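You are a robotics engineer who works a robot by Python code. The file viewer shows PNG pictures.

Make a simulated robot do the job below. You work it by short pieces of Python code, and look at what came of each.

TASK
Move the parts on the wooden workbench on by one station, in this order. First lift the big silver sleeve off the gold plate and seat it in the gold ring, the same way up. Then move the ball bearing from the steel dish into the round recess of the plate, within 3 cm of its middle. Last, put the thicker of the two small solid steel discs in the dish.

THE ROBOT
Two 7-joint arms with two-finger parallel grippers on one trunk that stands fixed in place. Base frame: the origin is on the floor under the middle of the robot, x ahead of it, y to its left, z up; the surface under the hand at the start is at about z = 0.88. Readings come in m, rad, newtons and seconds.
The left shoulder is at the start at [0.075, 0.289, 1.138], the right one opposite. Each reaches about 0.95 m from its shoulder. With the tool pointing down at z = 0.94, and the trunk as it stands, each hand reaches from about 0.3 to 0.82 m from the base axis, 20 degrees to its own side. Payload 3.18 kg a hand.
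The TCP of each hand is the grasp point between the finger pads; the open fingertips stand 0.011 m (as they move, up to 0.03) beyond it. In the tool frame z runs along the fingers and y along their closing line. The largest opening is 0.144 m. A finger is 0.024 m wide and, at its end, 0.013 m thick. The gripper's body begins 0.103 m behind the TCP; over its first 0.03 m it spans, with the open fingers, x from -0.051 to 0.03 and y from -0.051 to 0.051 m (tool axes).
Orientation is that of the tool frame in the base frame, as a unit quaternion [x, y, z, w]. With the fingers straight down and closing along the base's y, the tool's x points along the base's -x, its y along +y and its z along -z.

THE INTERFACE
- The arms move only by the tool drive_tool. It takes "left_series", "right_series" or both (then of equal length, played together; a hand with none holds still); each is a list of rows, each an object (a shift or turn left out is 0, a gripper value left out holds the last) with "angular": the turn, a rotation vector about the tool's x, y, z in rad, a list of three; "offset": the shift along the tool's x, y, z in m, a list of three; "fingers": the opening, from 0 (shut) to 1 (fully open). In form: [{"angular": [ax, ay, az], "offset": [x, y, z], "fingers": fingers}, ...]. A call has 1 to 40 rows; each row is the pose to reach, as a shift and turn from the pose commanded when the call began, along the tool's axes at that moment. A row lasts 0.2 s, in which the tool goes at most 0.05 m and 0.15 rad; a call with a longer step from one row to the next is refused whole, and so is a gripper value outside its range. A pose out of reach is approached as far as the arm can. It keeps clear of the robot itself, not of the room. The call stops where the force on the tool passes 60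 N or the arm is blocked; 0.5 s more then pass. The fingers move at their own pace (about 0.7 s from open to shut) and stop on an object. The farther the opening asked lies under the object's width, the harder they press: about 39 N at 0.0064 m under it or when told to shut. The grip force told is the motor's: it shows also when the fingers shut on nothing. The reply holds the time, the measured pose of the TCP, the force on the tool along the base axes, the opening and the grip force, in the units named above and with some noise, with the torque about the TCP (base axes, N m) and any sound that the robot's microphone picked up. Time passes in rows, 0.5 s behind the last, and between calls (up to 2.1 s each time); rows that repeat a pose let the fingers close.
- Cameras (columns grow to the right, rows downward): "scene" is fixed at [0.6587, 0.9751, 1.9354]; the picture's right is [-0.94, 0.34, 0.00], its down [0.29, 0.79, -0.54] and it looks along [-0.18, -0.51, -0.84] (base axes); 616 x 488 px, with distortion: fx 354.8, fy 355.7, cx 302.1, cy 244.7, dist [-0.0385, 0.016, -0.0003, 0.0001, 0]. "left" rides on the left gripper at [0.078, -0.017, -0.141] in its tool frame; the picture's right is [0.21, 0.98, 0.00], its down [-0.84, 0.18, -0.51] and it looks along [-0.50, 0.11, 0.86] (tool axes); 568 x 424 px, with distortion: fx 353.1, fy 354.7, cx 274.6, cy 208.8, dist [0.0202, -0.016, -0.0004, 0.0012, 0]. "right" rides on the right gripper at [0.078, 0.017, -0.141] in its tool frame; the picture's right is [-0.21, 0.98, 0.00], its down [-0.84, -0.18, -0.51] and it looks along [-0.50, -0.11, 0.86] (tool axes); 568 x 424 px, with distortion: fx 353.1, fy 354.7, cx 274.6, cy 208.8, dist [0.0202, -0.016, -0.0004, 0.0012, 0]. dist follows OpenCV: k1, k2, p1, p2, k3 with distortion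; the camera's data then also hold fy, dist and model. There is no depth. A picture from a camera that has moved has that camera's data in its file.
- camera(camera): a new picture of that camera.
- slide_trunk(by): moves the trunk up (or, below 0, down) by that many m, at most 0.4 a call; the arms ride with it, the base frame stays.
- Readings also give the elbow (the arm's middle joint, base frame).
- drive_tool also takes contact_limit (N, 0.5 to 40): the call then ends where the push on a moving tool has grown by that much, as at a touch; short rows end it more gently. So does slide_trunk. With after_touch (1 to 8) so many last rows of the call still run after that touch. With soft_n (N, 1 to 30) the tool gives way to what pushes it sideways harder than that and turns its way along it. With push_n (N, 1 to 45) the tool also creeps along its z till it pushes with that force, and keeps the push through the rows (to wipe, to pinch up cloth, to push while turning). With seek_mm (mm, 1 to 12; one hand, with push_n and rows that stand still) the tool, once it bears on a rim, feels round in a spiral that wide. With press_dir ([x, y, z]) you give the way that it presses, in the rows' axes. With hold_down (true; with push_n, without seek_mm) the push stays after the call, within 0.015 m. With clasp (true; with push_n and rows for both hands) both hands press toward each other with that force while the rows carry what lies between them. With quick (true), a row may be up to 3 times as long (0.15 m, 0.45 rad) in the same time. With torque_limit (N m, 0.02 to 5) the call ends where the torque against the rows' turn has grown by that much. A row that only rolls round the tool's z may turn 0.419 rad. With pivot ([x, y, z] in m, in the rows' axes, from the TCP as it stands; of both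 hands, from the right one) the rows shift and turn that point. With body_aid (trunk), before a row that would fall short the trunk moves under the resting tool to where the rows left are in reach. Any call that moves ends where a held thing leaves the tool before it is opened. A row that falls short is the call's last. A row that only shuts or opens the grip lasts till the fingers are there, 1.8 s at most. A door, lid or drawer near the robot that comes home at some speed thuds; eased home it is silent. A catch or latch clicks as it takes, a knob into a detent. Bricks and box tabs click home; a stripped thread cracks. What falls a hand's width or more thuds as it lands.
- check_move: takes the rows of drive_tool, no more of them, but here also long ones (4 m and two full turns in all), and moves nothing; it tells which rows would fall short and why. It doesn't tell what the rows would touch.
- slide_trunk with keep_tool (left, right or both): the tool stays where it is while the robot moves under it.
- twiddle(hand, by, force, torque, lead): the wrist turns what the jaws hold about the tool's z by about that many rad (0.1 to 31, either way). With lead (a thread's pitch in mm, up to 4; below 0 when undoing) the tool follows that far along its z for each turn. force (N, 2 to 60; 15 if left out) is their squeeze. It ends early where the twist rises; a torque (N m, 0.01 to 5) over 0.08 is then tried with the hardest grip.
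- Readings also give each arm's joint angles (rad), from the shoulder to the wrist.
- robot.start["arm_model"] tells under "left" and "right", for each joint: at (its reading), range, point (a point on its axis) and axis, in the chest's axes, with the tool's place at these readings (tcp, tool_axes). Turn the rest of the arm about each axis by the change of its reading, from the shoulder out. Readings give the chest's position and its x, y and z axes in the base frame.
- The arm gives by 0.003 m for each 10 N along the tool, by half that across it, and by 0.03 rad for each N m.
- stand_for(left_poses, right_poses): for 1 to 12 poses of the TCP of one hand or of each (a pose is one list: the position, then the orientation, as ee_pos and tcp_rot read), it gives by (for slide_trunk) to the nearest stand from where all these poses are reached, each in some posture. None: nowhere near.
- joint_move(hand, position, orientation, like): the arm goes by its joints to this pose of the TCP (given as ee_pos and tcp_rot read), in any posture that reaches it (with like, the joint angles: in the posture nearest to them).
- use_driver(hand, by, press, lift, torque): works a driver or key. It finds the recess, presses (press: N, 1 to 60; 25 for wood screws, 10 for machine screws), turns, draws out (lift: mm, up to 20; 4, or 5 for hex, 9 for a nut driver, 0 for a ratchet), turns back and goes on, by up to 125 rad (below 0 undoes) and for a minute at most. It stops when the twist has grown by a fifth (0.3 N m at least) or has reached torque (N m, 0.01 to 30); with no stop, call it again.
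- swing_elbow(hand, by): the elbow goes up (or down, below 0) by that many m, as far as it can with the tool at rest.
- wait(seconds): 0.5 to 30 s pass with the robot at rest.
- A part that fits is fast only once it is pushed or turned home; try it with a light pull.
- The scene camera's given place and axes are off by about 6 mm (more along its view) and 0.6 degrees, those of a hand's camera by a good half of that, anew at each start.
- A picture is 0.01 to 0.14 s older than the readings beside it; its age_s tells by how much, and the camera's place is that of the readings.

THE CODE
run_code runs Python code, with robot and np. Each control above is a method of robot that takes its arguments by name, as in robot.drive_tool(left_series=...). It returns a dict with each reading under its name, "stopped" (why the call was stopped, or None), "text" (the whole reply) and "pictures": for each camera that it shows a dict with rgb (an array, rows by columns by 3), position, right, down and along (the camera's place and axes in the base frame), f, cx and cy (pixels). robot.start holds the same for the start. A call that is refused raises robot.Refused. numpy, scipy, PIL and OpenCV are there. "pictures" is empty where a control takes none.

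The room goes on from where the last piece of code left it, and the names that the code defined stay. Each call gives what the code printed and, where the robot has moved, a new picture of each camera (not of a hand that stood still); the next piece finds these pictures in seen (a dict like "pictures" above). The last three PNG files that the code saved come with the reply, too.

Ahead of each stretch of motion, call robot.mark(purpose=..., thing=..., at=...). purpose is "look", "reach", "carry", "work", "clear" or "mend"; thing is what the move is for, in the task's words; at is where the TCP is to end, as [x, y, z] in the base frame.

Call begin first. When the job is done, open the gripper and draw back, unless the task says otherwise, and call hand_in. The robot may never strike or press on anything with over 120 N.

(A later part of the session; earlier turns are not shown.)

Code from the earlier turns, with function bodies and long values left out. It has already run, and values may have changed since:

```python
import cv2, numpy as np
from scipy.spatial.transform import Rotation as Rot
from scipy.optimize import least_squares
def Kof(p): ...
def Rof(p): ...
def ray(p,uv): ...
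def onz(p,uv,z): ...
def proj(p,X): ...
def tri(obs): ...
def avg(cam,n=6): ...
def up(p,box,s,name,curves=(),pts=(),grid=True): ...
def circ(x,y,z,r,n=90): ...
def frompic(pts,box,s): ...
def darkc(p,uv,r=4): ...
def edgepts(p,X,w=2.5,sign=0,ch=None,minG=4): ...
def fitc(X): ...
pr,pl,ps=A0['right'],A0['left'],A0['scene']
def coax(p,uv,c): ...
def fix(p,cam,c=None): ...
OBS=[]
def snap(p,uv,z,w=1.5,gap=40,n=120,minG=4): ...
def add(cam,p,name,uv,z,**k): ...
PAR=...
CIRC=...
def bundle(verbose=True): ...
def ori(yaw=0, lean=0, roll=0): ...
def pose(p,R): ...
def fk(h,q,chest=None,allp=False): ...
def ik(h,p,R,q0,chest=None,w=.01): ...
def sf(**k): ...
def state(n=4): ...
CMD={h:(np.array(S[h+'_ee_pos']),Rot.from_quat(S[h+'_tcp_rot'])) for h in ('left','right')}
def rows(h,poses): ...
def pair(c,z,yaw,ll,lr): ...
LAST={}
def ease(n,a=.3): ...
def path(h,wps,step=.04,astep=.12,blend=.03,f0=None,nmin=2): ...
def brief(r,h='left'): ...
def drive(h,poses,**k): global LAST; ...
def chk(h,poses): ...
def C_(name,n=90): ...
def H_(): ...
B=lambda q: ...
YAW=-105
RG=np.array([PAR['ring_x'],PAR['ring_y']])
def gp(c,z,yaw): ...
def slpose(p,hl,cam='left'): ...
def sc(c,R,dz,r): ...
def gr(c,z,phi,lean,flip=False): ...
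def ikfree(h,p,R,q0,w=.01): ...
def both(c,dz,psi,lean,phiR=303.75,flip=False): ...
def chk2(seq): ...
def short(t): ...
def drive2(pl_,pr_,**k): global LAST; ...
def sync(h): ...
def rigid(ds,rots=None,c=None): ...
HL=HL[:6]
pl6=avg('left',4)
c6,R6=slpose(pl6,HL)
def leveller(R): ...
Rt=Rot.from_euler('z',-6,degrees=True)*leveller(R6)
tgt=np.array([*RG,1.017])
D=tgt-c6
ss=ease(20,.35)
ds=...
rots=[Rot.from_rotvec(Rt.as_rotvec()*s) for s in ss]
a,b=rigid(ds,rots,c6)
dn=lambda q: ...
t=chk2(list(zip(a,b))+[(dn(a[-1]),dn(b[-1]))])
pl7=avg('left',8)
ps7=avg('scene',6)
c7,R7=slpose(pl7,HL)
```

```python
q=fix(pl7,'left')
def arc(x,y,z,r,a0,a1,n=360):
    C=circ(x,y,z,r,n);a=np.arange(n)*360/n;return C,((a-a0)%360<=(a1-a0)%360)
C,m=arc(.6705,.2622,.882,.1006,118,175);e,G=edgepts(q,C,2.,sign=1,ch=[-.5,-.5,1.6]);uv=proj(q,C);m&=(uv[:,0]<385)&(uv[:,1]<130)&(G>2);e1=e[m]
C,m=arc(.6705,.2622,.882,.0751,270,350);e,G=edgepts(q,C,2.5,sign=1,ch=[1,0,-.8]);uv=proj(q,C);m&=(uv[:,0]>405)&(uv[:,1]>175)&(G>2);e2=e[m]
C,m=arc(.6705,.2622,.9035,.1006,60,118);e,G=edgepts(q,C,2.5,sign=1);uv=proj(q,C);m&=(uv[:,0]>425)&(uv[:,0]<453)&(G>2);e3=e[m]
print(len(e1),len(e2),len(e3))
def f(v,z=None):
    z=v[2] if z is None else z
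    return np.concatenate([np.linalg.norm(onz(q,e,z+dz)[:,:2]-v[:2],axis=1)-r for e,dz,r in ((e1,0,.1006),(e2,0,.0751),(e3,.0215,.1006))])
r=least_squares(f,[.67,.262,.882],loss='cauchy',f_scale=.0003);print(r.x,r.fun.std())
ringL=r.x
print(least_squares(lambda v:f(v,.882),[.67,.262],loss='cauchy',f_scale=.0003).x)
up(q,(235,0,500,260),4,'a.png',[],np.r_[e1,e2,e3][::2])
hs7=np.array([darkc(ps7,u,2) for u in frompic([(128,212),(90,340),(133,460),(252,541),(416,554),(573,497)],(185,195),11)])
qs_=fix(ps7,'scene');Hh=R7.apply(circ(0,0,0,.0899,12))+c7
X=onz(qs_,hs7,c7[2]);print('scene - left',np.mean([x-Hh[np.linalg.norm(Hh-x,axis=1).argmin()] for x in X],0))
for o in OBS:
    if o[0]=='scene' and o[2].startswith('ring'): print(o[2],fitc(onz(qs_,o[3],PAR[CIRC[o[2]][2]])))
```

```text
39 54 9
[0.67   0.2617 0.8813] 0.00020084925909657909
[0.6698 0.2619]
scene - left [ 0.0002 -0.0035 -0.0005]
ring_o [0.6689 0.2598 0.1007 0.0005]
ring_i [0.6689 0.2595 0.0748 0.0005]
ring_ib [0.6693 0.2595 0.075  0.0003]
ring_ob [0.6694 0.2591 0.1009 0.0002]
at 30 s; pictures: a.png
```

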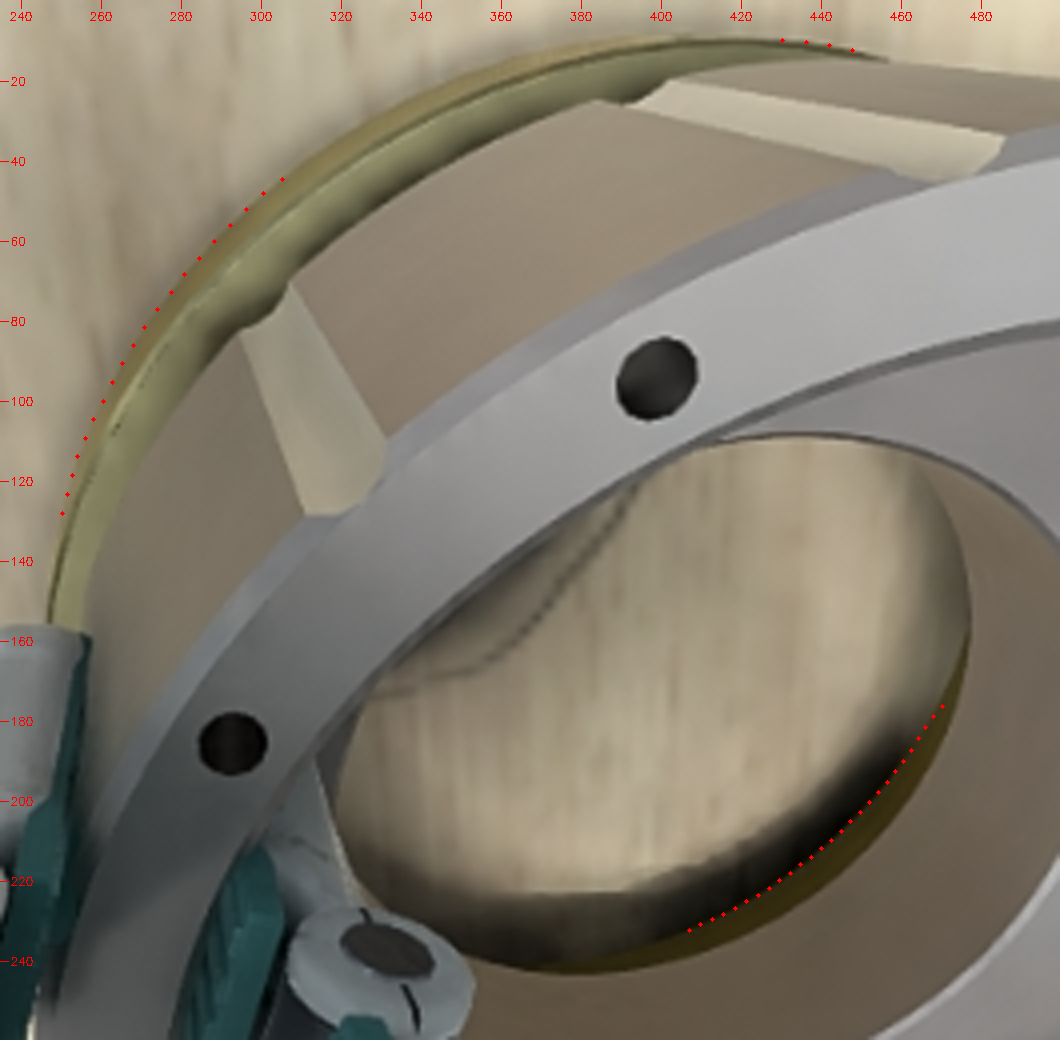

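```python
cf=c7+R7.apply([0,0,-.102]);rv=leveller(R7).as_rotvec()*.7
zs=[.002,.0045,.007,.0095,.012,.015,.018,.021,.024,.026,.028,.030,.032,.034,.036]
ds=[np.array([-.001,-.0008,0])*min(1,(i+1)/2)-[0,0,z] for i,z in enumerate(zs)]
rots=[Rot.from_rotvec(rv*min(1,(i+1)/2)) for i in range(len(zs))]
a,b=rigid(ds,rots,cf);PRE={h:(CMD[h],np.array(LAST[h+'_ee_pos'])) for h in CMD}
robot.mark(purpose='carry',thing='big silver sleeve',at=a[-3][0].tolist())
r=drive2(a,b,contact_limit=11)
pl8=avg('left',4);c8,R8=slpose(pl8,HL)
```

```text
stopped stopped in row 8 (left hand): the force on the tool changed by as much as was asked; the commanded pose now lies on the row's line, as far along as the tool got
time: 31.7
left_ee_pos: [0.5874, 0.2962, 0.9855]
left_tcp_rot: [0.826, 0.563, 0.007, 0.003]
left_wrist_force: [5.7, -5.6, -16.7]
left_torque: [0.74, 1.45, -0.04]
left_grip_width: 0.0145
left_grasp_force: 38.5
left_joint angles: [2.129, 0.78, -1.913, 1.67, -1.857, 1.822, 1.454]
left_elbow: [0.3336, 0.5239, 1.2465]
right_ee_pos: [0.7033, 0.1789, 0.991]
right_tcp_rot: [-0.2, 0.93, 0.065, 0.303]
right_wrist_force: [0.5, 2.1, 0.9]
right_torque: [0.04, 0.2, -0.02]
right_grip_width: 0.017
right_grasp_force: 38.3
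right_joint angles: [1.869, -0.201, -1.672, 1.026, -2.21, 1.323, -2.601]
right_elbow: [0.4231, -0.1852, 1.1944]
left joints allow a turn about the tool's z of: [4.363, -1.571]
right joints allow a turn about the tool's z of: [5.76, 0.0]
trunk travel left (down, up): [-0.221, 0.149]
chest position: [0.0552, -0.0004, 1.1387]
chest axes: [[0.9923, 0.0, -0.1235], [0.0, 1.0, -0.0003], [0.1235, 0.0003, 0.9923]]
stopped in row 8 (left hand): the force on the tool changed by as much as was asked; the commanded pose now lies on the row's line, as far along as the tool got
top centre [0.6699 0.26   1.0046] rotvec deg [ 0.9431  0.5533 -9.9353] rms 0.09
at 32 s; pictures: scene, right, left
```

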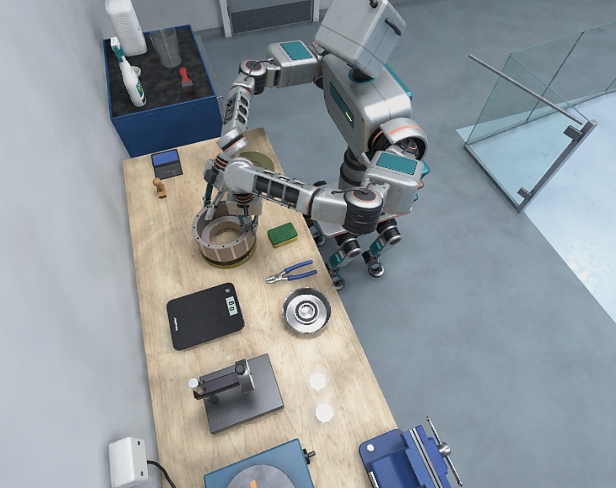

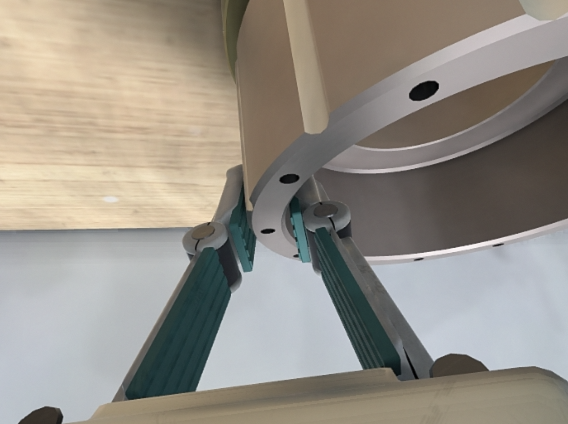

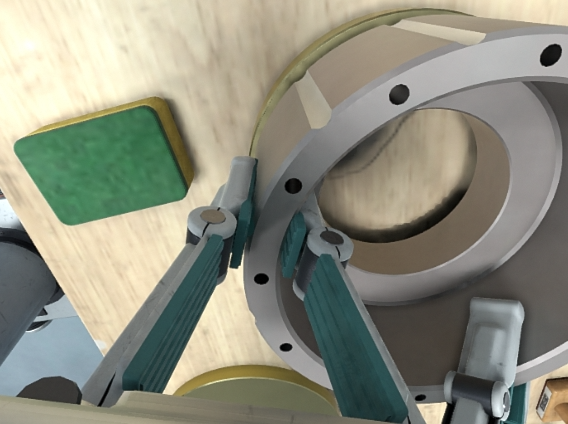

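```python
def ringfit(p,c0):
    q=fix(p,'left');v=np.array(c0,float)
    for it in range(2):
        C,m=arc(v[0],v[1],v[2],.1006,118,175);e,G=edgepts(q,C,2.5,sign=1,ch=[-.5,-.5,1.6]);uv=proj(q,C);m&=(uv[:,0]<385)&(uv[:,1]<130)&(G>2);e1=e[m]
        C,m=arc(v[0],v[1],v[2],.1006,85,118);e,G=edgepts(q,C,2.,sign=1,ch=[-.5,-.5,1.6]);uv=proj(q,C);m&=(uv[:,0]<370)&(G>2);e1=np.r_[e1,e[m]]
        C,m=arc(v[0],v[1],v[2]+.0215,.1006,55,118);e,G=edgepts(q,C,2.5,sign=1);uv=proj(q,C);m&=(uv[:,0]>430)&(uv[:,0]<458)&(G>2);e3=e[m]
        f=lambda w:np.concatenate([np.linalg.norm(onz(q,e,v[2]+dz)[:,:2]-w,axis=1)-r for e,dz,r in ((e1,0,.1006),(e3,.0215,.1006)) if len(e)])
        r=least_squares(f,v[:2],loss='cauchy',f_scale=.0003);v[:2]=r.x
    print('ring',v,len(e1),len(e3),r.fun.std());return v,np.r_[e1,e3]
ringfit(pl7,ringL)
v,e=ringfit(pl8,ringL);print('foot',c8+R8.apply([0,0,-.102]))
def wrench(r,c):
    F=np.zeros(3);T=np.zeros(3)
    for h in ('left','right'):
        f=np.array(r[h+'_wrist_force']);F+=f;T+=np.array(r[h+'_torque'])+np.cross(np.array(r[h+'_ee_pos'])-c,f)
    return F+[0,0,27.8],T
print(wrench(LAST,c8+R8.apply([0,0,-.102])))
up(fix(pl8,'left'),(235,0,500,260),4,'a.png',[circ(*v,.0751,150)],e[::2])
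```

```text
ring [0.67   0.2617 0.8813] 65 10 8.991627506514027e-05
ring [0.6701 0.2609 0.8813] 62 9 0.00014959449734686396
foot [0.6691 0.2617 0.9026]
(array([ 6.2, -3.5, 12. ]), array([0.4082, 0.7714, 0.3142]))
at 32 s; pictures: a.png
```

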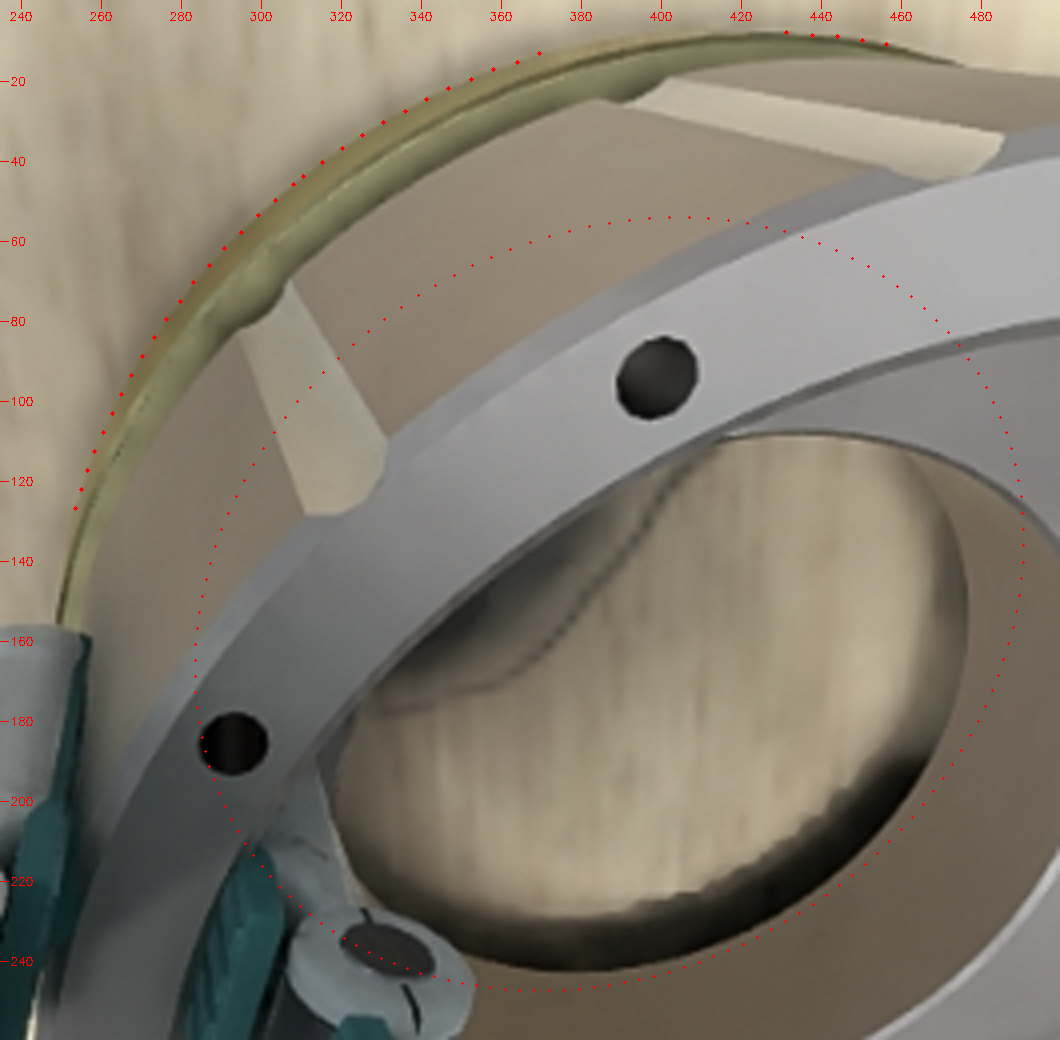

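```python
zs=[-.001,-.001,0,.002,.004,.006,.008,.010,.012,.014,.016,.018,.020,.022,.024]
ds=[np.array([.0017,-.0011,0])*min(1,(i+1)/2)-[0,0,z] for i,z in enumerate(zs)]
a,b=rigid(ds)
robot.mark(purpose='carry',thing='big silver sleeve',at=a[-3][0].tolist())
r=drive2(a,b,contact_limit=12)
pl9=avg('left',4);c9,R9=slpose(pl9,HL);print('foot',c9+R9.apply([0,0,-.102]),wrench(LAST,c9+R9.apply([0,0,-.102])))
try: ringfit(pl9,ringL)
except Exception as e: print(e)
```

```text
stopped stopped in row 7 (left hand): the force on the tool changed by as much as was asked; the commanded pose now lies on the row's line, as far along as the tool got
time: 33.6
left_ee_pos: [0.5884, 0.2954, 0.9866]
left_tcp_rot: [0.826, 0.563, 0.007, -0.003]
left_wrist_force: [4.4, -2.2, -16.9]
left_torque: [0.82, 1.52, -0.05]
left_grip_width: 0.0147
left_grasp_force: 38.9
left_joint angles: [2.129, 0.764, -1.916, 1.656, -1.859, 1.836, 1.447]
left_elbow: [0.3358, 0.5205, 1.2486]
right_ee_pos: [0.7044, 0.1786, 0.9881]
right_tcp_rot: [-0.198, 0.929, 0.067, 0.306]
right_wrist_force: [-2.9, 1.3, 0.3]
right_torque: [0.18, 0.27, 0.02]
right_grip_width: 0.017
right_grasp_force: 38.7
right_joint angles: [1.864, -0.192, -1.676, 1.038, -2.215, 1.309, -2.585]
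right_elbow: [0.423, -0.1899, 1.1919]
left joints allow a turn about the tool's z of: [4.363, -1.571]
right joints allow a turn about the tool's z of: [5.76, 0.0]
trunk travel left (down, up): [-0.221, 0.149]
chest position: [0.0549, -0.0002, 1.1387]
chest axes: [[0.9924, -0.0001, -0.1233], [0.0, 1.0, -0.0005], [0.1233, 0.0005, 0.9924]]
stopped in row 7 (left hand): the force on the tool changed by as much as was asked; the commanded pose now lies on the row's line, as far along as the tool got
top centre [0.6723 0.2576 1.004 ] rotvec deg [ 1.517   1.35   -9.7329] rms 0.12
foot [0.6701 0.2605 0.9021] (array([ 1.5, -0.9, 11.2]), array([ 0.4594,  0.5212, -0.1968]))
ring [0.6724 0.2616 0.8813] 21 8 0.00030371113187508124
at 34 s; pictures: scene
```

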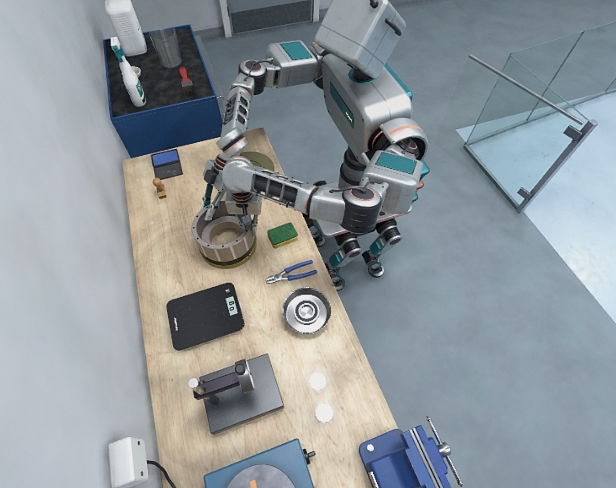

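```python
pl9=avg('left',10);c9,R9=slpose(pl9,HL)
v,e=ringfit(pl9,[.670,.260,.8813]);print('foot',c9+R9.apply([0,0,-.102]))
up(fix(pl9,'left'),(235,0,500,260),4,'a.png',[circ(*v,.0751,150),sc(c9,R9,-.102,.0565),sc(c9,R9,-.081,.098)],e[::2])
ps9=avg('scene',6)
up(fix(ps9,'scene'),(185,195,270,280),11,'b.png',[C_('ring_ob')])
```

```text
top centre [0.6723 0.2576 1.004 ] rotvec deg [ 1.516   1.3491 -9.7329] rms 0.12
ring [0.671  0.2595 0.8813] 62 9 0.0001726770707937967
foot [0.6701 0.2605 0.9021]
at 34 s; pictures: a.png, b.png
```

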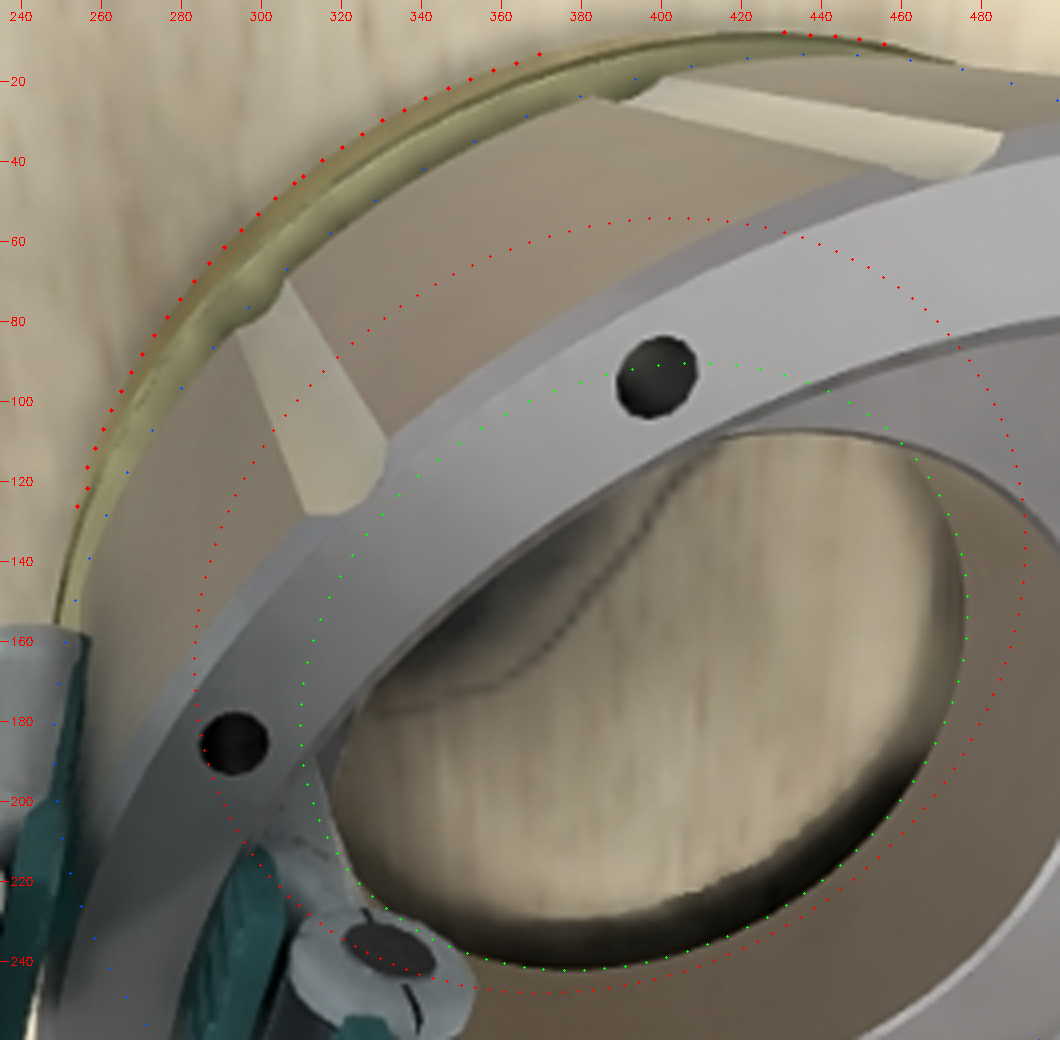

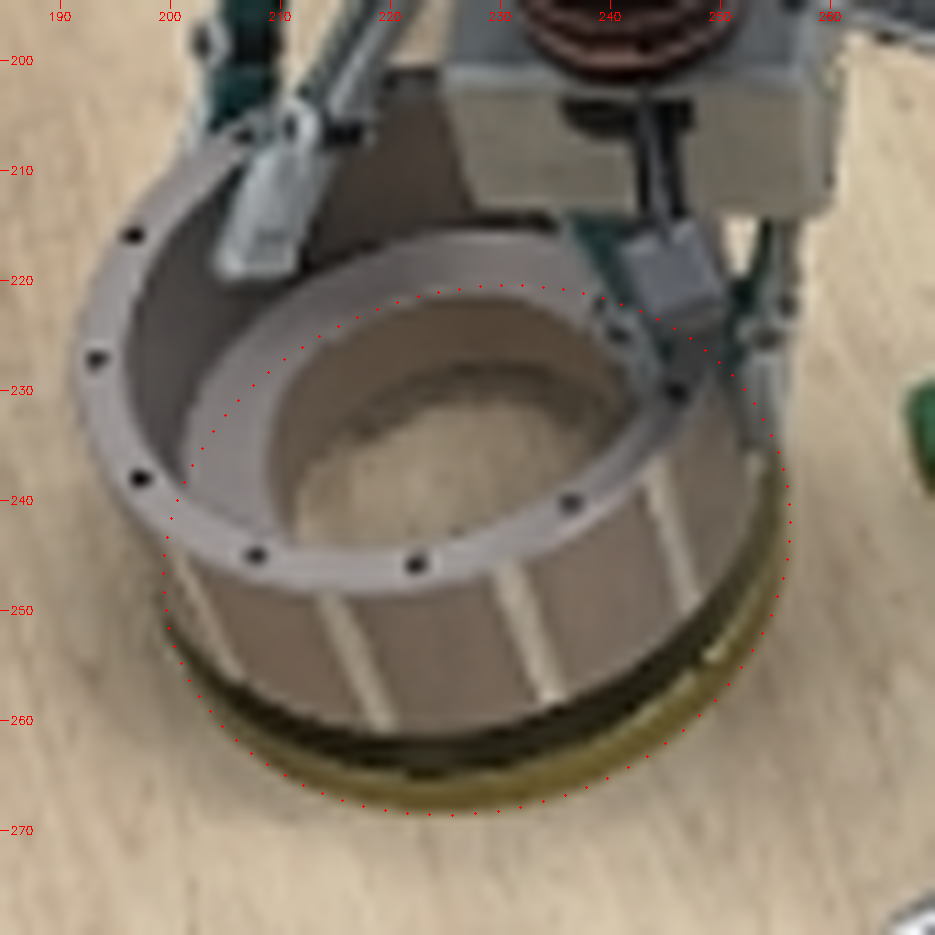

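```python
cf=c9+R9.apply([0,0,-.102]);rv=leveller(R9).as_rotvec()*.7
sh=np.array([.0019,-.0019,0])
ds=[sh*.5+[0,0,.001],sh+[0,0,.0015],sh+[0,0,.0015],sh+[0,0,.0005],sh-[0,0,.001],sh-[0,0,.003]]
rots=[Rot.from_rotvec(rv*s) for s in (0,0,.2,.6,1,1)]
a,b=rigid(ds,rots,cf)
robot.mark(purpose='work',thing='big silver sleeve',at=(a[-1][0]-[0,0,.018]).tolist())
r=drive2(a,b)
def status():
    global cS,RS,plS
    plS=avg('left',4);cS,RS=slpose(plS,HL);f=cS+RS.apply([0,0,-.102]);print('foot',f,wrench(LAST,f))
    try: ringfit(plS,[f[0],f[1],.8813])
    except Exception as e: print(e)
status()
```

```text
stopped None
time: 35.4
left_ee_pos: [0.5898, 0.2965, 0.9799]
left_tcp_rot: [0.826, 0.564, 0.004, 0.008]
left_wrist_force: [4.2, -5.6, -25.3]
left_torque: [0.77, 1.58, -0.04]
left_grip_width: 0.0147
left_grasp_force: 38.4
left_joint angles: [2.114, 0.785, -1.906, 1.674, -1.857, 1.806, 1.463]
left_elbow: [0.3357, 0.5222, 1.2413]
right_ee_pos: [0.7055, 0.1794, 0.9849]
right_tcp_rot: [-0.203, 0.927, 0.057, 0.309]
right_wrist_force: [-3.8, 5.9, -3.7]
right_torque: [-0.16, 0.3, -0.15]
right_grip_width: 0.017
right_grasp_force: 39.0
right_joint angles: [1.855, -0.201, -1.669, 1.037, -2.253, 1.333, -2.595]
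right_elbow: [0.4213, -0.1863, 1.1919]
left joints allow a turn about the tool's z of: [4.363, -1.571]
right joints allow a turn about the tool's z of: [5.76, 0.0]
trunk travel left (down, up): [-0.221, 0.149]
chest position: [0.0582, 0.0005, 1.1399]
chest axes: [[0.9923, -0.0001, -0.1242], [0.0, 1.0, -0.0008], [0.1242, 0.0008, 0.9923]]
top centre [0.6699 0.2585 0.9997] rotvec deg [ 0.2897  0.563  -9.8223] rms 0.12
foot [0.669  0.2591 0.8977] (array([ 0.4,  0.3, -1.2]), array([-0.0945,  0.0261,  0.009 ]))
ring [0.6687 0.2596 0.8813] 61 9 8.165181478125286e-05
at 35 s; pictures: scene, left
```

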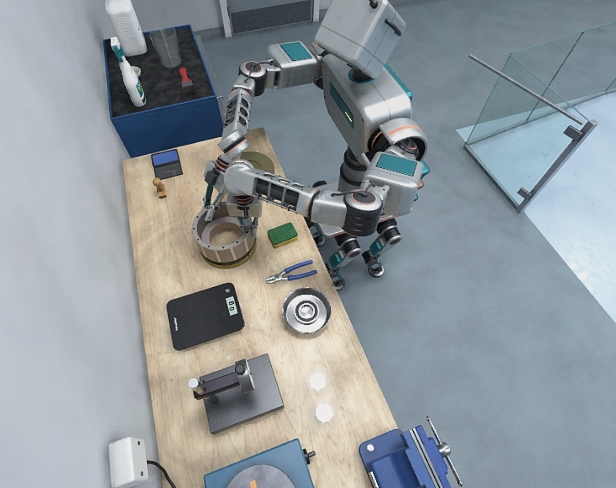

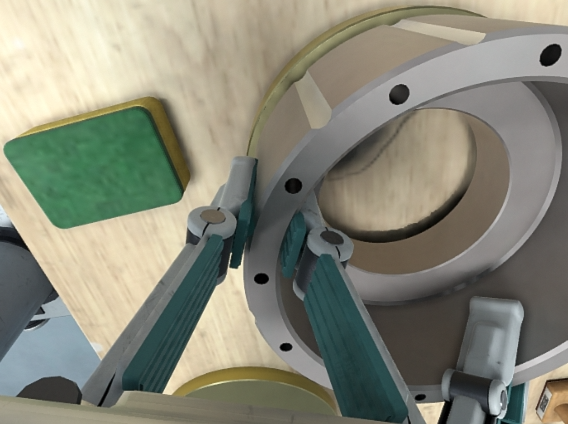

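```python
zl=[.0015,.0045,.008,.011,.0135,.016,.018,.020,.021,.021,.021]
zr=[.0015,.0043,.0075,.0103,.0125,.014,.015,.0158,.016,.016,.016]
a=[(CMD['left'][0]-[0,0,z],CMD['left'][1]) for z in zl];b=[(CMD['right'][0]-[0,0,z],CMD['right'][1]) for z in zr]
robot.mark(purpose='carry',thing='big silver sleeve',at=a[-1][0].tolist())
r=drive2(a,b);status()
```

```text
stopped None
time: 37.7
left_ee_pos: [0.5888, 0.297, 0.9625]
left_tcp_rot: [0.826, 0.564, 0.008, 0.012]
left_wrist_force: [1.0, -1.9, -9.4]
left_mean force: [0.68, -2.75, -10.72]
left_torque: [1.03, 1.53, -0.13]
left_grip_width: 0.0143
left_grasp_force: 39.1
left_joint angles: [2.08, 0.796, -1.902, 1.691, -1.873, 1.768, 1.492]
left_elbow: [0.3337, 0.5253, 1.2315]
right_ee_pos: [0.7044, 0.1791, 0.9703]
right_tcp_rot: [-0.203, 0.926, 0.054, 0.313]
right_wrist_force: [-2.8, 4.9, -2.7]
right_mean force: [-2.97, 4.9, -2.35]
right_torque: [-0.11, 0.02, 0.12]
right_grip_width: 0.017
right_grasp_force: 39.0
right_joint angles: [1.834, -0.202, -1.686, 1.04, -2.272, 1.312, -2.571]
right_elbow: [0.4197, -0.1866, 1.1832]
left joints allow a turn about the tool's z of: [4.538, -1.571]
right joints allow a turn about the tool's z of: [5.76, 0.0]
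trunk travel left (down, up): [-0.221, 0.149]
chest position: [0.0568, 0.0003, 1.1409]
chest axes: [[0.9925, 0.0, -0.1226], [0.0, 1.0, -0.0005], [0.1226, 0.0005, 0.9925]]
top centre [0.6708 0.2596 0.9847] rotvec deg [ 0.2775 -0.1134 -9.5999] rms 0.09
foot [0.6711 0.26   0.8827] (array([-1.8,  3. , 15.7]), array([0.5133, 0.7011, 0.046 ]))
ring [0.6699 0.2606 0.8813] 56 8 7.498216818281654e-05
at 38 s; pictures: scene, right, left
```

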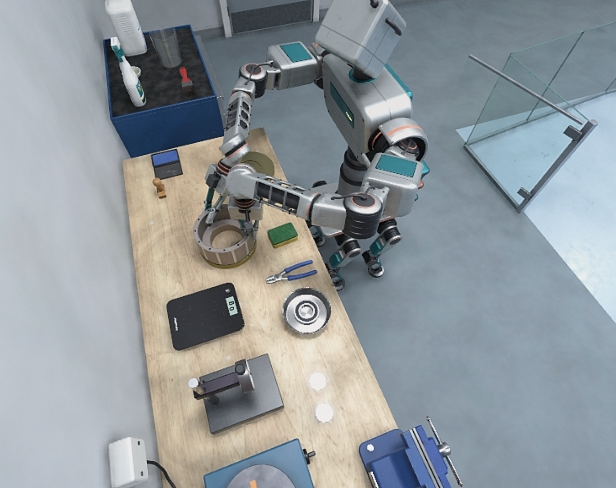

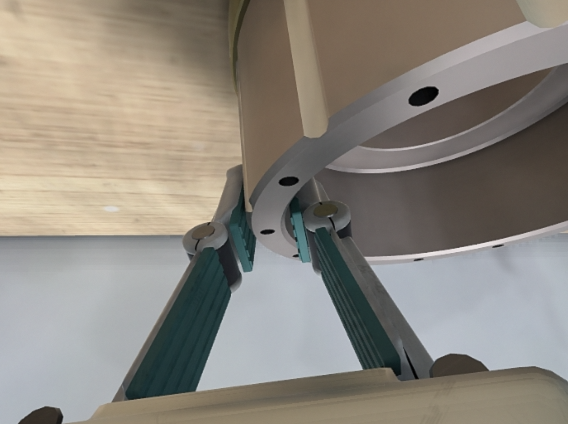

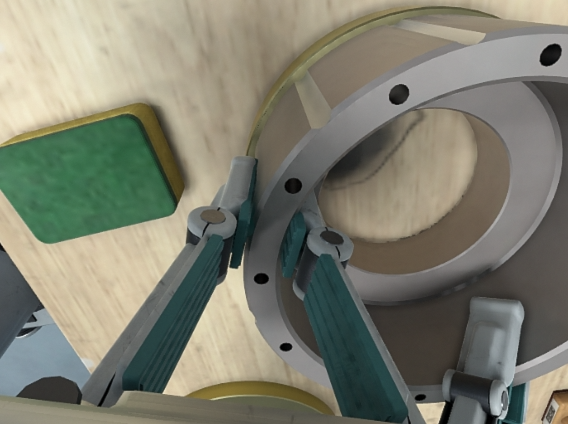

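```python
def resample(h,wps,n,**k):
    return path(h,wps,step=10,astep=10*3,nmin=n,**k)
pLc,RLc=CMD['left'];pRc,RRc=CMD['right']
BE=np.array([PAR['b_x'],PAR['b_y']])
RB=ori(-100)
op_l=[(pLc,RLc,.03),(pLc,RLc,.05)];op_r=[(pRc,RRc,.03),(pRc,RRc,.055)]
zt=RRc.apply([0,0,1])
upl=pLc+[0,0,.105];upr=pRc+[0,0,.095]-.025*np.r_[zt[:2],0]/np.linalg.norm(zt[:2])
PARK=np.array([.47,-.27,1.09])
a=resample('left',[(upl,RLc,.05),([*BE,1.01],RB,.10)],22,f0=.05,blend=.03)
b=resample('right',[(upr,RRc,.055),(PARK,ori(15,30),.055)],22,f0=.055,blend=.03)
print([np.round(x[0],3).tolist() for x in a[4:14]])
t=chk2(list(zip(op_l+a,op_r+b)));print(t)
if 'every row' in t and 'short' not in t:
    robot.mark(purpose='clear',thing='big silver sleeve',at=upl.tolist())
    r=drive2(op_l,op_r)
    if not r['stopped'] and min(r['left_grip_width'],r['right_grip_width'])>.04:
        sync('left');sync('right')
        a=resample('left',[(upl,RLc,.05),([*BE,1.01],RB,.10)],22,f0=.05,blend=.03)
        b=resample('right',[(upr,RRc,.055),(PARK,ori(15,30),.055)],22,f0=.055,blend=.03)
        robot.mark(purpose='reach',thing='ball bearing',at=[*BE.tolist(),.925])
        r=drive2(a,b)
```

```text
[[0.589, 0.295, 1.027], [0.589, 0.297, 1.049], [0.585, 0.308, 1.06], [0.579, 0.328, 1.06], [0.572, 0.351, 1.055], [0.565, 0.375, 1.051], [0.558, 0.398, 1.047], [0.552, 0.422, 1.043], [0.545, 0.445, 1.038], [0.538, 0.469, 1.034]]
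every row is in reach
stopped None
time: 40.6
left_ee_pos: [0.5892, 0.2954, 0.9642]
left_tcp_rot: [0.825, 0.565, 0.004, 0.013]
left_wrist_force: [0.9, 0.7, 0.6]
left_mean force: [0.33, -0.38, -2.31]
left_torque: [-0.02, 0.01, -0.02]
left_grip_width: 0.0501
left_grasp_force: 0.1
left_joint angles: [2.077, 0.798, -1.897, 1.686, -1.866, 1.772, 1.485]
left_elbow: [0.3322, 0.5301, 1.2329]
right_ee_pos: [0.7051, 0.1782, 0.9716]
right_tcp_rot: [-0.2, 0.926, 0.054, 0.316]
right_wrist_force: [0.3, 0.3, -0.5]
right_mean force: [0.26, 0.36, 0.07]
right_torque: [0.01, -0.01, 0.04]
right_grip_width: 0.0548
right_grasp_force: 0.1
right_joint angles: [1.834, -0.199, -1.688, 1.051, -2.281, 1.309, -2.553]
right_elbow: [0.4231, -0.1855, 1.1835]
left joints allow a turn about the tool's z of: [4.363, -1.571]
right joints allow a turn about the tool's z of: [5.76, 0.0]
trunk travel left (down, up): [-0.22, 0.149]
chest position: [0.0561, -0.0006, 1.1403]
chest axes: [[0.9925, 0.0, -0.122], [0.0, 1.0, 0.0], [0.122, 0.0, 0.9925]]
stopped None
time: 45.9
left_ee_pos: [0.4955, 0.5992, 1.0073]
left_tcp_rot: [0.766, 0.643, -0.001, 0.0]
left_wrist_force: [-0.1, 0.7, -0.2]
left_torque: [-0.02, -0.02, -0.02]
left_grip_width: 0.0991
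left_grasp_force: 0.1
left_joint angles: [2.478, 1.333, -2.185, 1.578, -2.138, 2.14, 0.86]
left_elbow: [0.1666, 0.6335, 1.2016]
right_ee_pos: [0.4721, -0.2736, 1.0906]
right_tcp_rot: [-0.126, 0.957, 0.034, 0.259]
right_wrist_force: [0.8, 0.7, -0.3]
right_torque: [0.0, 0.03, -0.03]
right_grip_width: 0.0548
right_grasp_force: 0.2
right_joint angles: [2.26, 1.157, -1.588, 2.367, -2.03, 1.751, -2.702]
right_elbow: [0.2276, -0.6089, 1.2301]
left joints allow a turn about the tool's z of: [3.84, -2.094]
right joints allow a turn about the tool's z of: [6.283, -0.349]
trunk travel left (down, up): [-0.22, 0.149]
chest position: [0.0561, -0.0007, 1.1392]
chest axes: [[0.9924, 0.0, -0.1232], [0.0, 1.0, 0.0], [0.1232, 0.0, 0.9924]]
at 46 s; pictures: scene, right, left
```

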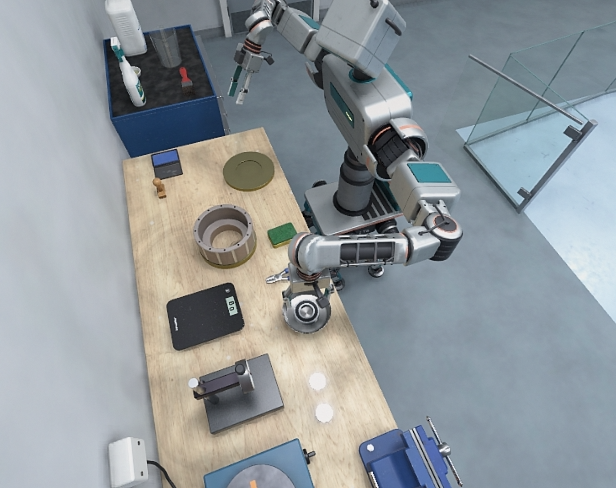

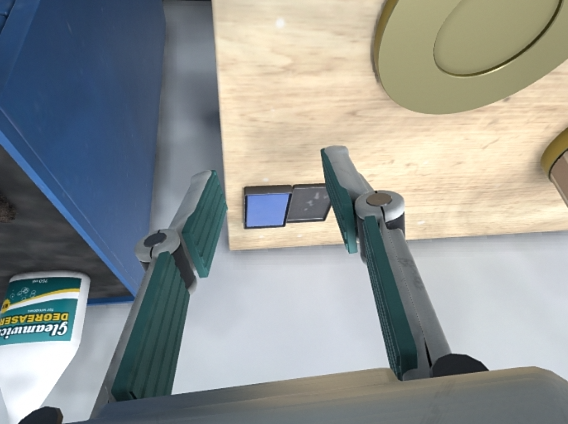

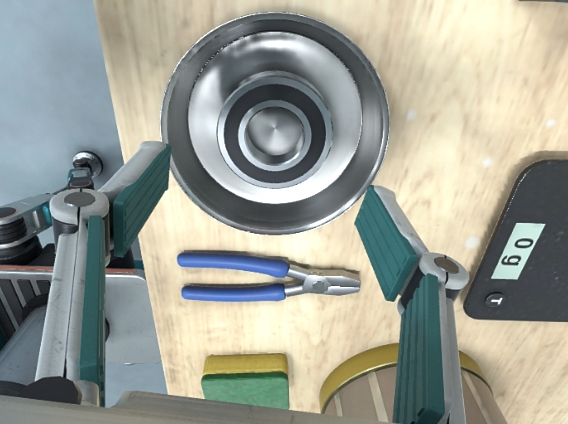

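```python
sync('left');sync('right')
pl10=avg('left',10);ps10=avg('scene',6)
up(fix(pl10,'left'),(150,0,400,245),4,'a.png',[C_(k) for k in ('b_so','b_si','b_o','d_rim','d_fl')])
up(fix(ps10,'scene'),(185,140,295,280),7,'b.png',[C_('ring_ob'),C_('pl_b'),Rot.from_euler('z',-9.7,degrees=True).apply(circ(0,0,0,.0899,12))+[*RG,.9845]])
```

```text
at 46 s; pictures: a.png, b.png
```

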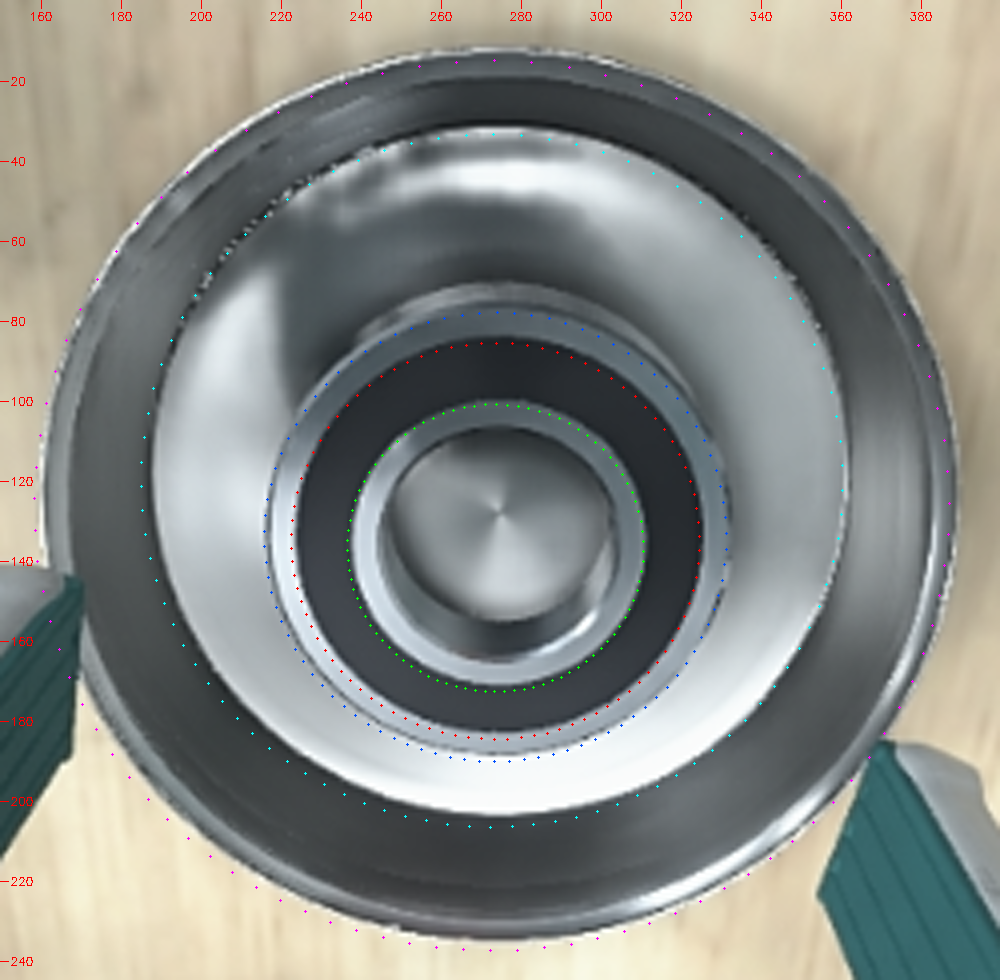

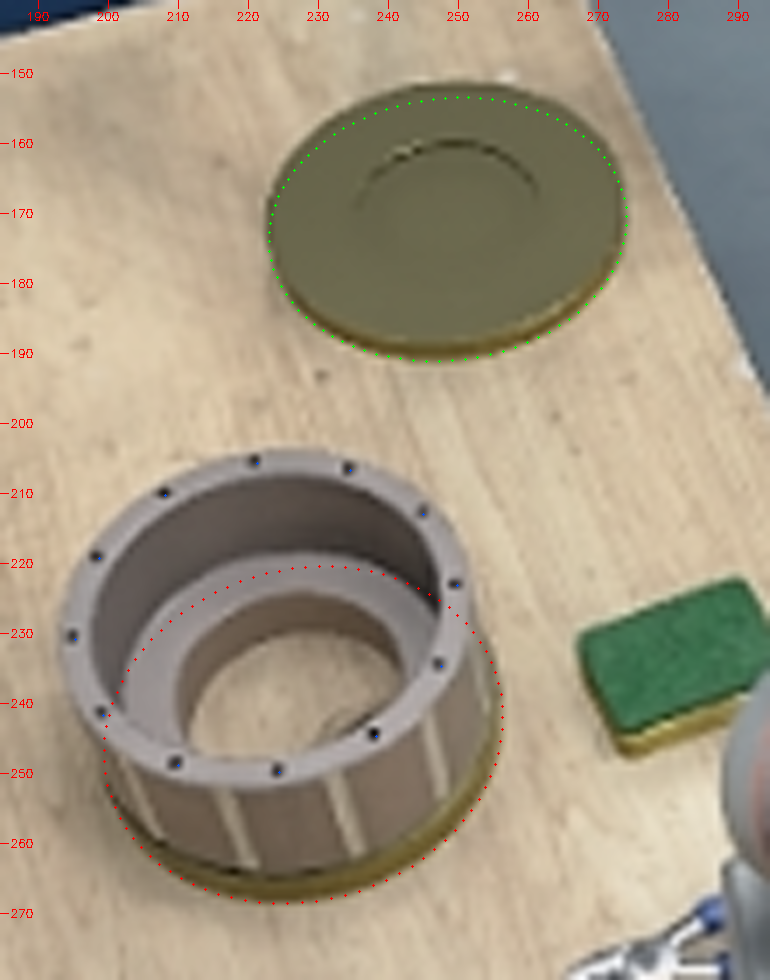

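```python
B=lambda q:frompic(q,(150,0),4)
add('left',pl10,'b_so',B([(500,337),(360,390),(298,535),(355,675),(500,731),(645,675),(703,535),(645,395)]),.914,gap=70)
add('left',pl10,'b_si',B([(500,399),(398,438),(352,542),(395,643),(500,684),(605,643),(647,542),(604,440)]),.914,gap=70)
add('left',pl10,'d_fl',B([(500,125),(700,190),(820,340),(849,490),(770,700),(500,814),(240,710),(152,480),(185,330)]),.897,gap=60)
add('left',pl10,'d_rim',B([(500,47),(780,140),(930,330),(959,500),(900,720),(760,865),(500,941),(250,870),(110,730)]),.925,gap=60)
bundle(False)
q=fix(pl10,'left')
cb=fitc(onz(q,OBS[-4][3],PAR['b_z']));print(cb)
print('bore top',coax(q,B([(500,425),(415,460),(380,545),(415,628),(500,662),(585,628),(619,545),(585,460)]),cb))
for z in (.892,.896,.90): print(z,fitc(onz(q,B([(392,540),(420,587),(460,613),(505,621),(560,605),(600,560),(611,520)]),z)),onz(q,B([(500,513)]),z))
print(tri([(q,B([(500,513)])[0]),(fix(pl,'left'),frompic([(506,500)],(250,70),7)[0]),(fix(ps,'scene'),frompic([(257,261)],(270,275),7)[0])]))
```

```text
left b_so 120 [0.4994 0.6005 0.0346 0.0001]
left b_si 120 [0.4994 0.6004 0.0249 0.0001]
left d_fl 66 [0.4997 0.6009 0.062  0.0001]
left d_rim 58 [0.4993 0.6011 0.0733 0.0001]
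ring_x 0.6696(0.3), ring_y 0.2594(0.2), ring_z 0.9047(2.4), ring_ro 0.1007(0.1), ring_ri 0.0751(0.1), tab 0.8818(2.4), sl_x 0.5093(0.2), sl_y -0.0501(0.3), sl_z 0.9996(2.4), sl_zi 0.9976(2.4), sl_ri 0.0818(0.1), sl_rh 0.0899(0.1), sl_ph -0.0004(0.7), sl_zl 0.9339(2.4), sl_rb 0.0565(0.1), b_x 0.4995(0.1), b_y 0.5996(0.1), b_z 0.9125(2.4), b_so 0.0348(0.1), b_si 0.0251(0.1), b_o 0.0393(0.1), d_x 0.4996(0.1), d_y 0.5997(0.1), d_z 0.9221(2.4), d_r 0.0743(0.1), d_zf 0.8941(2.4), d_rf 0.0629(0.1), pl_x 0.5096(0.2), pl_y -0.0506(0.3), pl_r 0.1036(0.1)
{'scene': array([ 0.0019, -0.0028, -0.0117, -0.0082,  0.0067, -0.0026]), 'left': array([ 0.0024, -0.0021,  0.0014,  0.0022,  0.0056, -0.0027]), 'right': array([ 0.0016, -0.0033, -0.0024,  0.0038,  0.0011, -0.0019])}
[0.4995 0.5996 0.0348 0.0001]
bore top (array([0.9125, 0.0207]), np.float64(0.0003))
0.892 [0.4998 0.5989 0.0205 0.0001] [[0.4997 0.5994 0.892 ]]
0.896 [0.4997 0.6001 0.0202 0.0001] [[0.4997 0.6006 0.896 ]]
0.9 [0.4997 0.6014 0.0198 0.0001] [[0.4996 0.6019 0.9   ]]
(array([0.4991, 0.5996, 0.8965]), [array([-0.8,  1.6]), array([0.1, 0.1]), array([-0. ,  0.4])])
at 46 s; pictures: none, as the robot has not moved
```

```python
BE=np.array([PAR['b_x'],PAR['b_y']])
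g=np.array([*BE,.924])
pp=path('left',[([*BE,.975],RB,.091),(g,RB,.091)],f0=.099,step=.02)
robot.mark(purpose='reach',thing='ball bearing',at=g.tolist())
r=drive('left',pp+[(g,RB,.091),(g,RB,.07),(g,RB,.07)])
```

```text
stopped: None
time: 48.5
left_ee_pos: [0.5013, 0.5989, 0.9249]
left_tcp_rot: [0.766, 0.643, -0.003, -0.002]
left_wrist_force: [-1.6, 0.1, 1.0]
left_mean force: [-0.6, 0.01, 0.11]
left_torque: [-0.06, 0.0, 0.01]
left_grip_width: 0.0788
left_grasp_force: 31.7
left_joint angles: [2.279, 1.367, -2.157, 1.614, -2.066, 1.897, 1.0]
left_elbow: [0.1684, 0.641, 1.1774]
left joints allow a turn about the tool's z of: [4.014, -1.92]
trunk travel left (down, up): [-0.22, 0.149]
chest position: [0.056, -0.0007, 1.1392]
chest axes: [[0.9924, 0.0, -0.1231], [0.0, 1.0, 0.0], [0.1231, 0.0, 0.9924]]
at 49 s; pictures: scene, left
```

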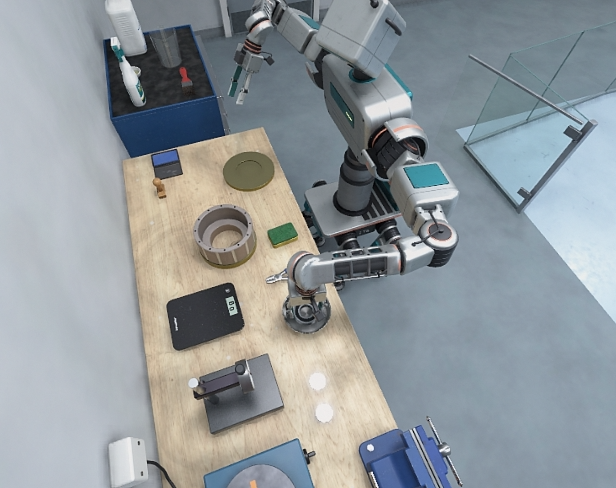

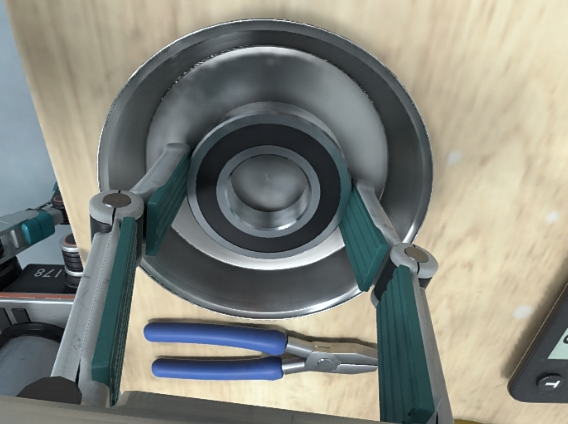

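```python
pl11=avg('left',4)
sync('left')
PL=np.array([PAR['pl_x'],PAR['pl_y']])
p0=CMD['left'][0]
pp=path('left',[([p0[0],p0[1],1.02],RB),([.49,.27,1.03],RB),([*PL,1.015],RB),([*PL,.945],RB)],step=.042,blend=.05)
t=robot.check_move(left_series=rows('left',pp))['text'];print(len(pp),t)
if 'every row' in t:
    robot.mark(purpose='carry',thing='ball bearing',at=[*PL.tolist(),.924])
    r=drive('left',pp)
```

```text
26 every row is in reach
stopped: None
time: 54.2
left_ee_pos: [0.5117, -0.0498, 0.9449]
left_tcp_rot: [0.766, 0.643, 0.002, 0.001]
left_wrist_force: [-0.2, 0.1, -3.5]
left_torque: [-0.01, -0.01, -0.02]
left_grip_width: 0.0788
left_grasp_force: 31.1
left_joint angles: [1.943, 0.051, -1.716, 1.506, -1.861, 1.758, 2.276]
left_elbow: [0.429, 0.2763, 1.2255]
left joints allow a turn about the tool's z of: [5.236, -0.698]
trunk travel left (down, up): [-0.22, 0.149]
chest position: [0.0552, -0.0007, 1.141]
chest axes: [[0.9926, 0.0, -0.1211], [0.0, 1.0, 0.0], [0.1211, 0.0, 0.9926]]
at 54 s; pictures: scene, left
```

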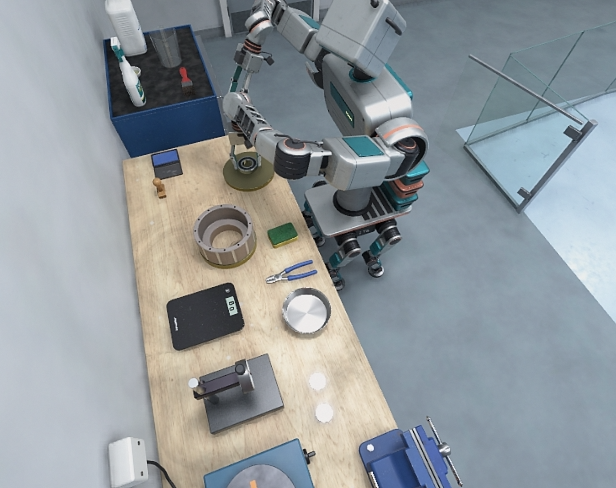

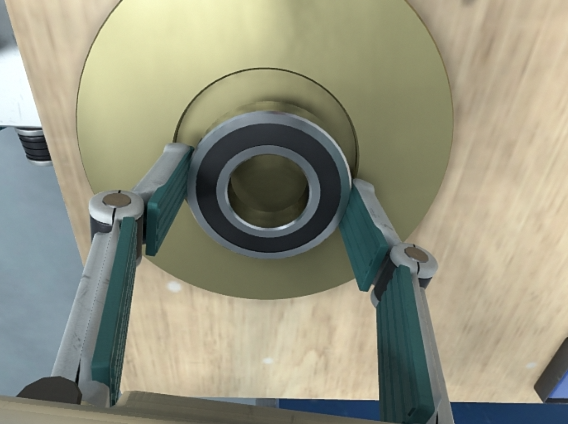

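```python
pl12=avg('left',6);q=fix(pl12,'left')
rec=fitc(onz(q,snap(q,[(176,135),(195,97),(230,74),(267,68),(305,76),(340,103),(356,140)],.897,gap=60),.897));print('recess',rec)
ee=snap(q,[(268,124),(215,148),(196,190),(220,235),(268,251),(320,232),(340,190),(320,146)],.9325,gap=70)
for z in (.93,.9325,.935): print(z,fitc(onz(q,ee,z)))
bc=fitc(onz(q,ee,.9325))
d=rec[:2]-bc[:2];print(d)
sync('left');p0,R0=CMD['left']
assert np.linalg.norm(d)<.008
zs=[.002,.006,.010,.014,.017,.019,.021,.0225,.024,.0255,.027,.0285]
pp=[(p0+np.r_[d*min(1,(i+1)/3),-z],R0) for i,z in enumerate(zs)]
robot.mark(purpose='carry',thing='ball bearing',at=pp[7][0].tolist())
r=drive('left',pp,contact_limit=3.5)
```

```text
recess [ 0.5107 -0.0508  0.0529  0.0001]
0.93 [ 0.5125 -0.0514  0.0355  0.0001]
0.9325 [ 0.5124 -0.05    0.0349  0.0001]
0.935 [ 0.5124 -0.0487  0.0343  0.0001]
[-0.0017 -0.0008]
stopped: stopped in row 11 (left hand): the force on the tool changed by as much as was asked; the commanded pose now lies on the row's line, as far along as the tool got
time: 56.9
left_ee_pos: [0.509, -0.0501, 0.9214]
left_tcp_rot: [0.766, 0.643, 0.002, 0.001]
left_wrist_force: [0.3, -0.6, -1.2]
left_torque: [0.01, 0.07, 0.01]
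left_grip_width: 0.0788
left_grasp_force: 31.5
left_joint angles: [1.906, 0.051, -1.731, 1.517, -1.881, 1.728, 2.302]
left_elbow: [0.436, 0.2746, 1.2111]
left joints allow a turn about the tool's z of: [5.236, -0.698]
trunk travel left (down, up): [-0.221, 0.149]
chest position: [0.0551, -0.0007, 1.141]
chest axes: [[0.9926, 0.0, -0.1211], [0.0, 1.0, 0.0], [0.1211, 0.0, 0.9926]]
stopped in row 11 (left hand): the force on the tool changed by as much as was asked; the commanded pose now lies on the row's line, as far along as the tool got
at 57 s; pictures: scene, left
```

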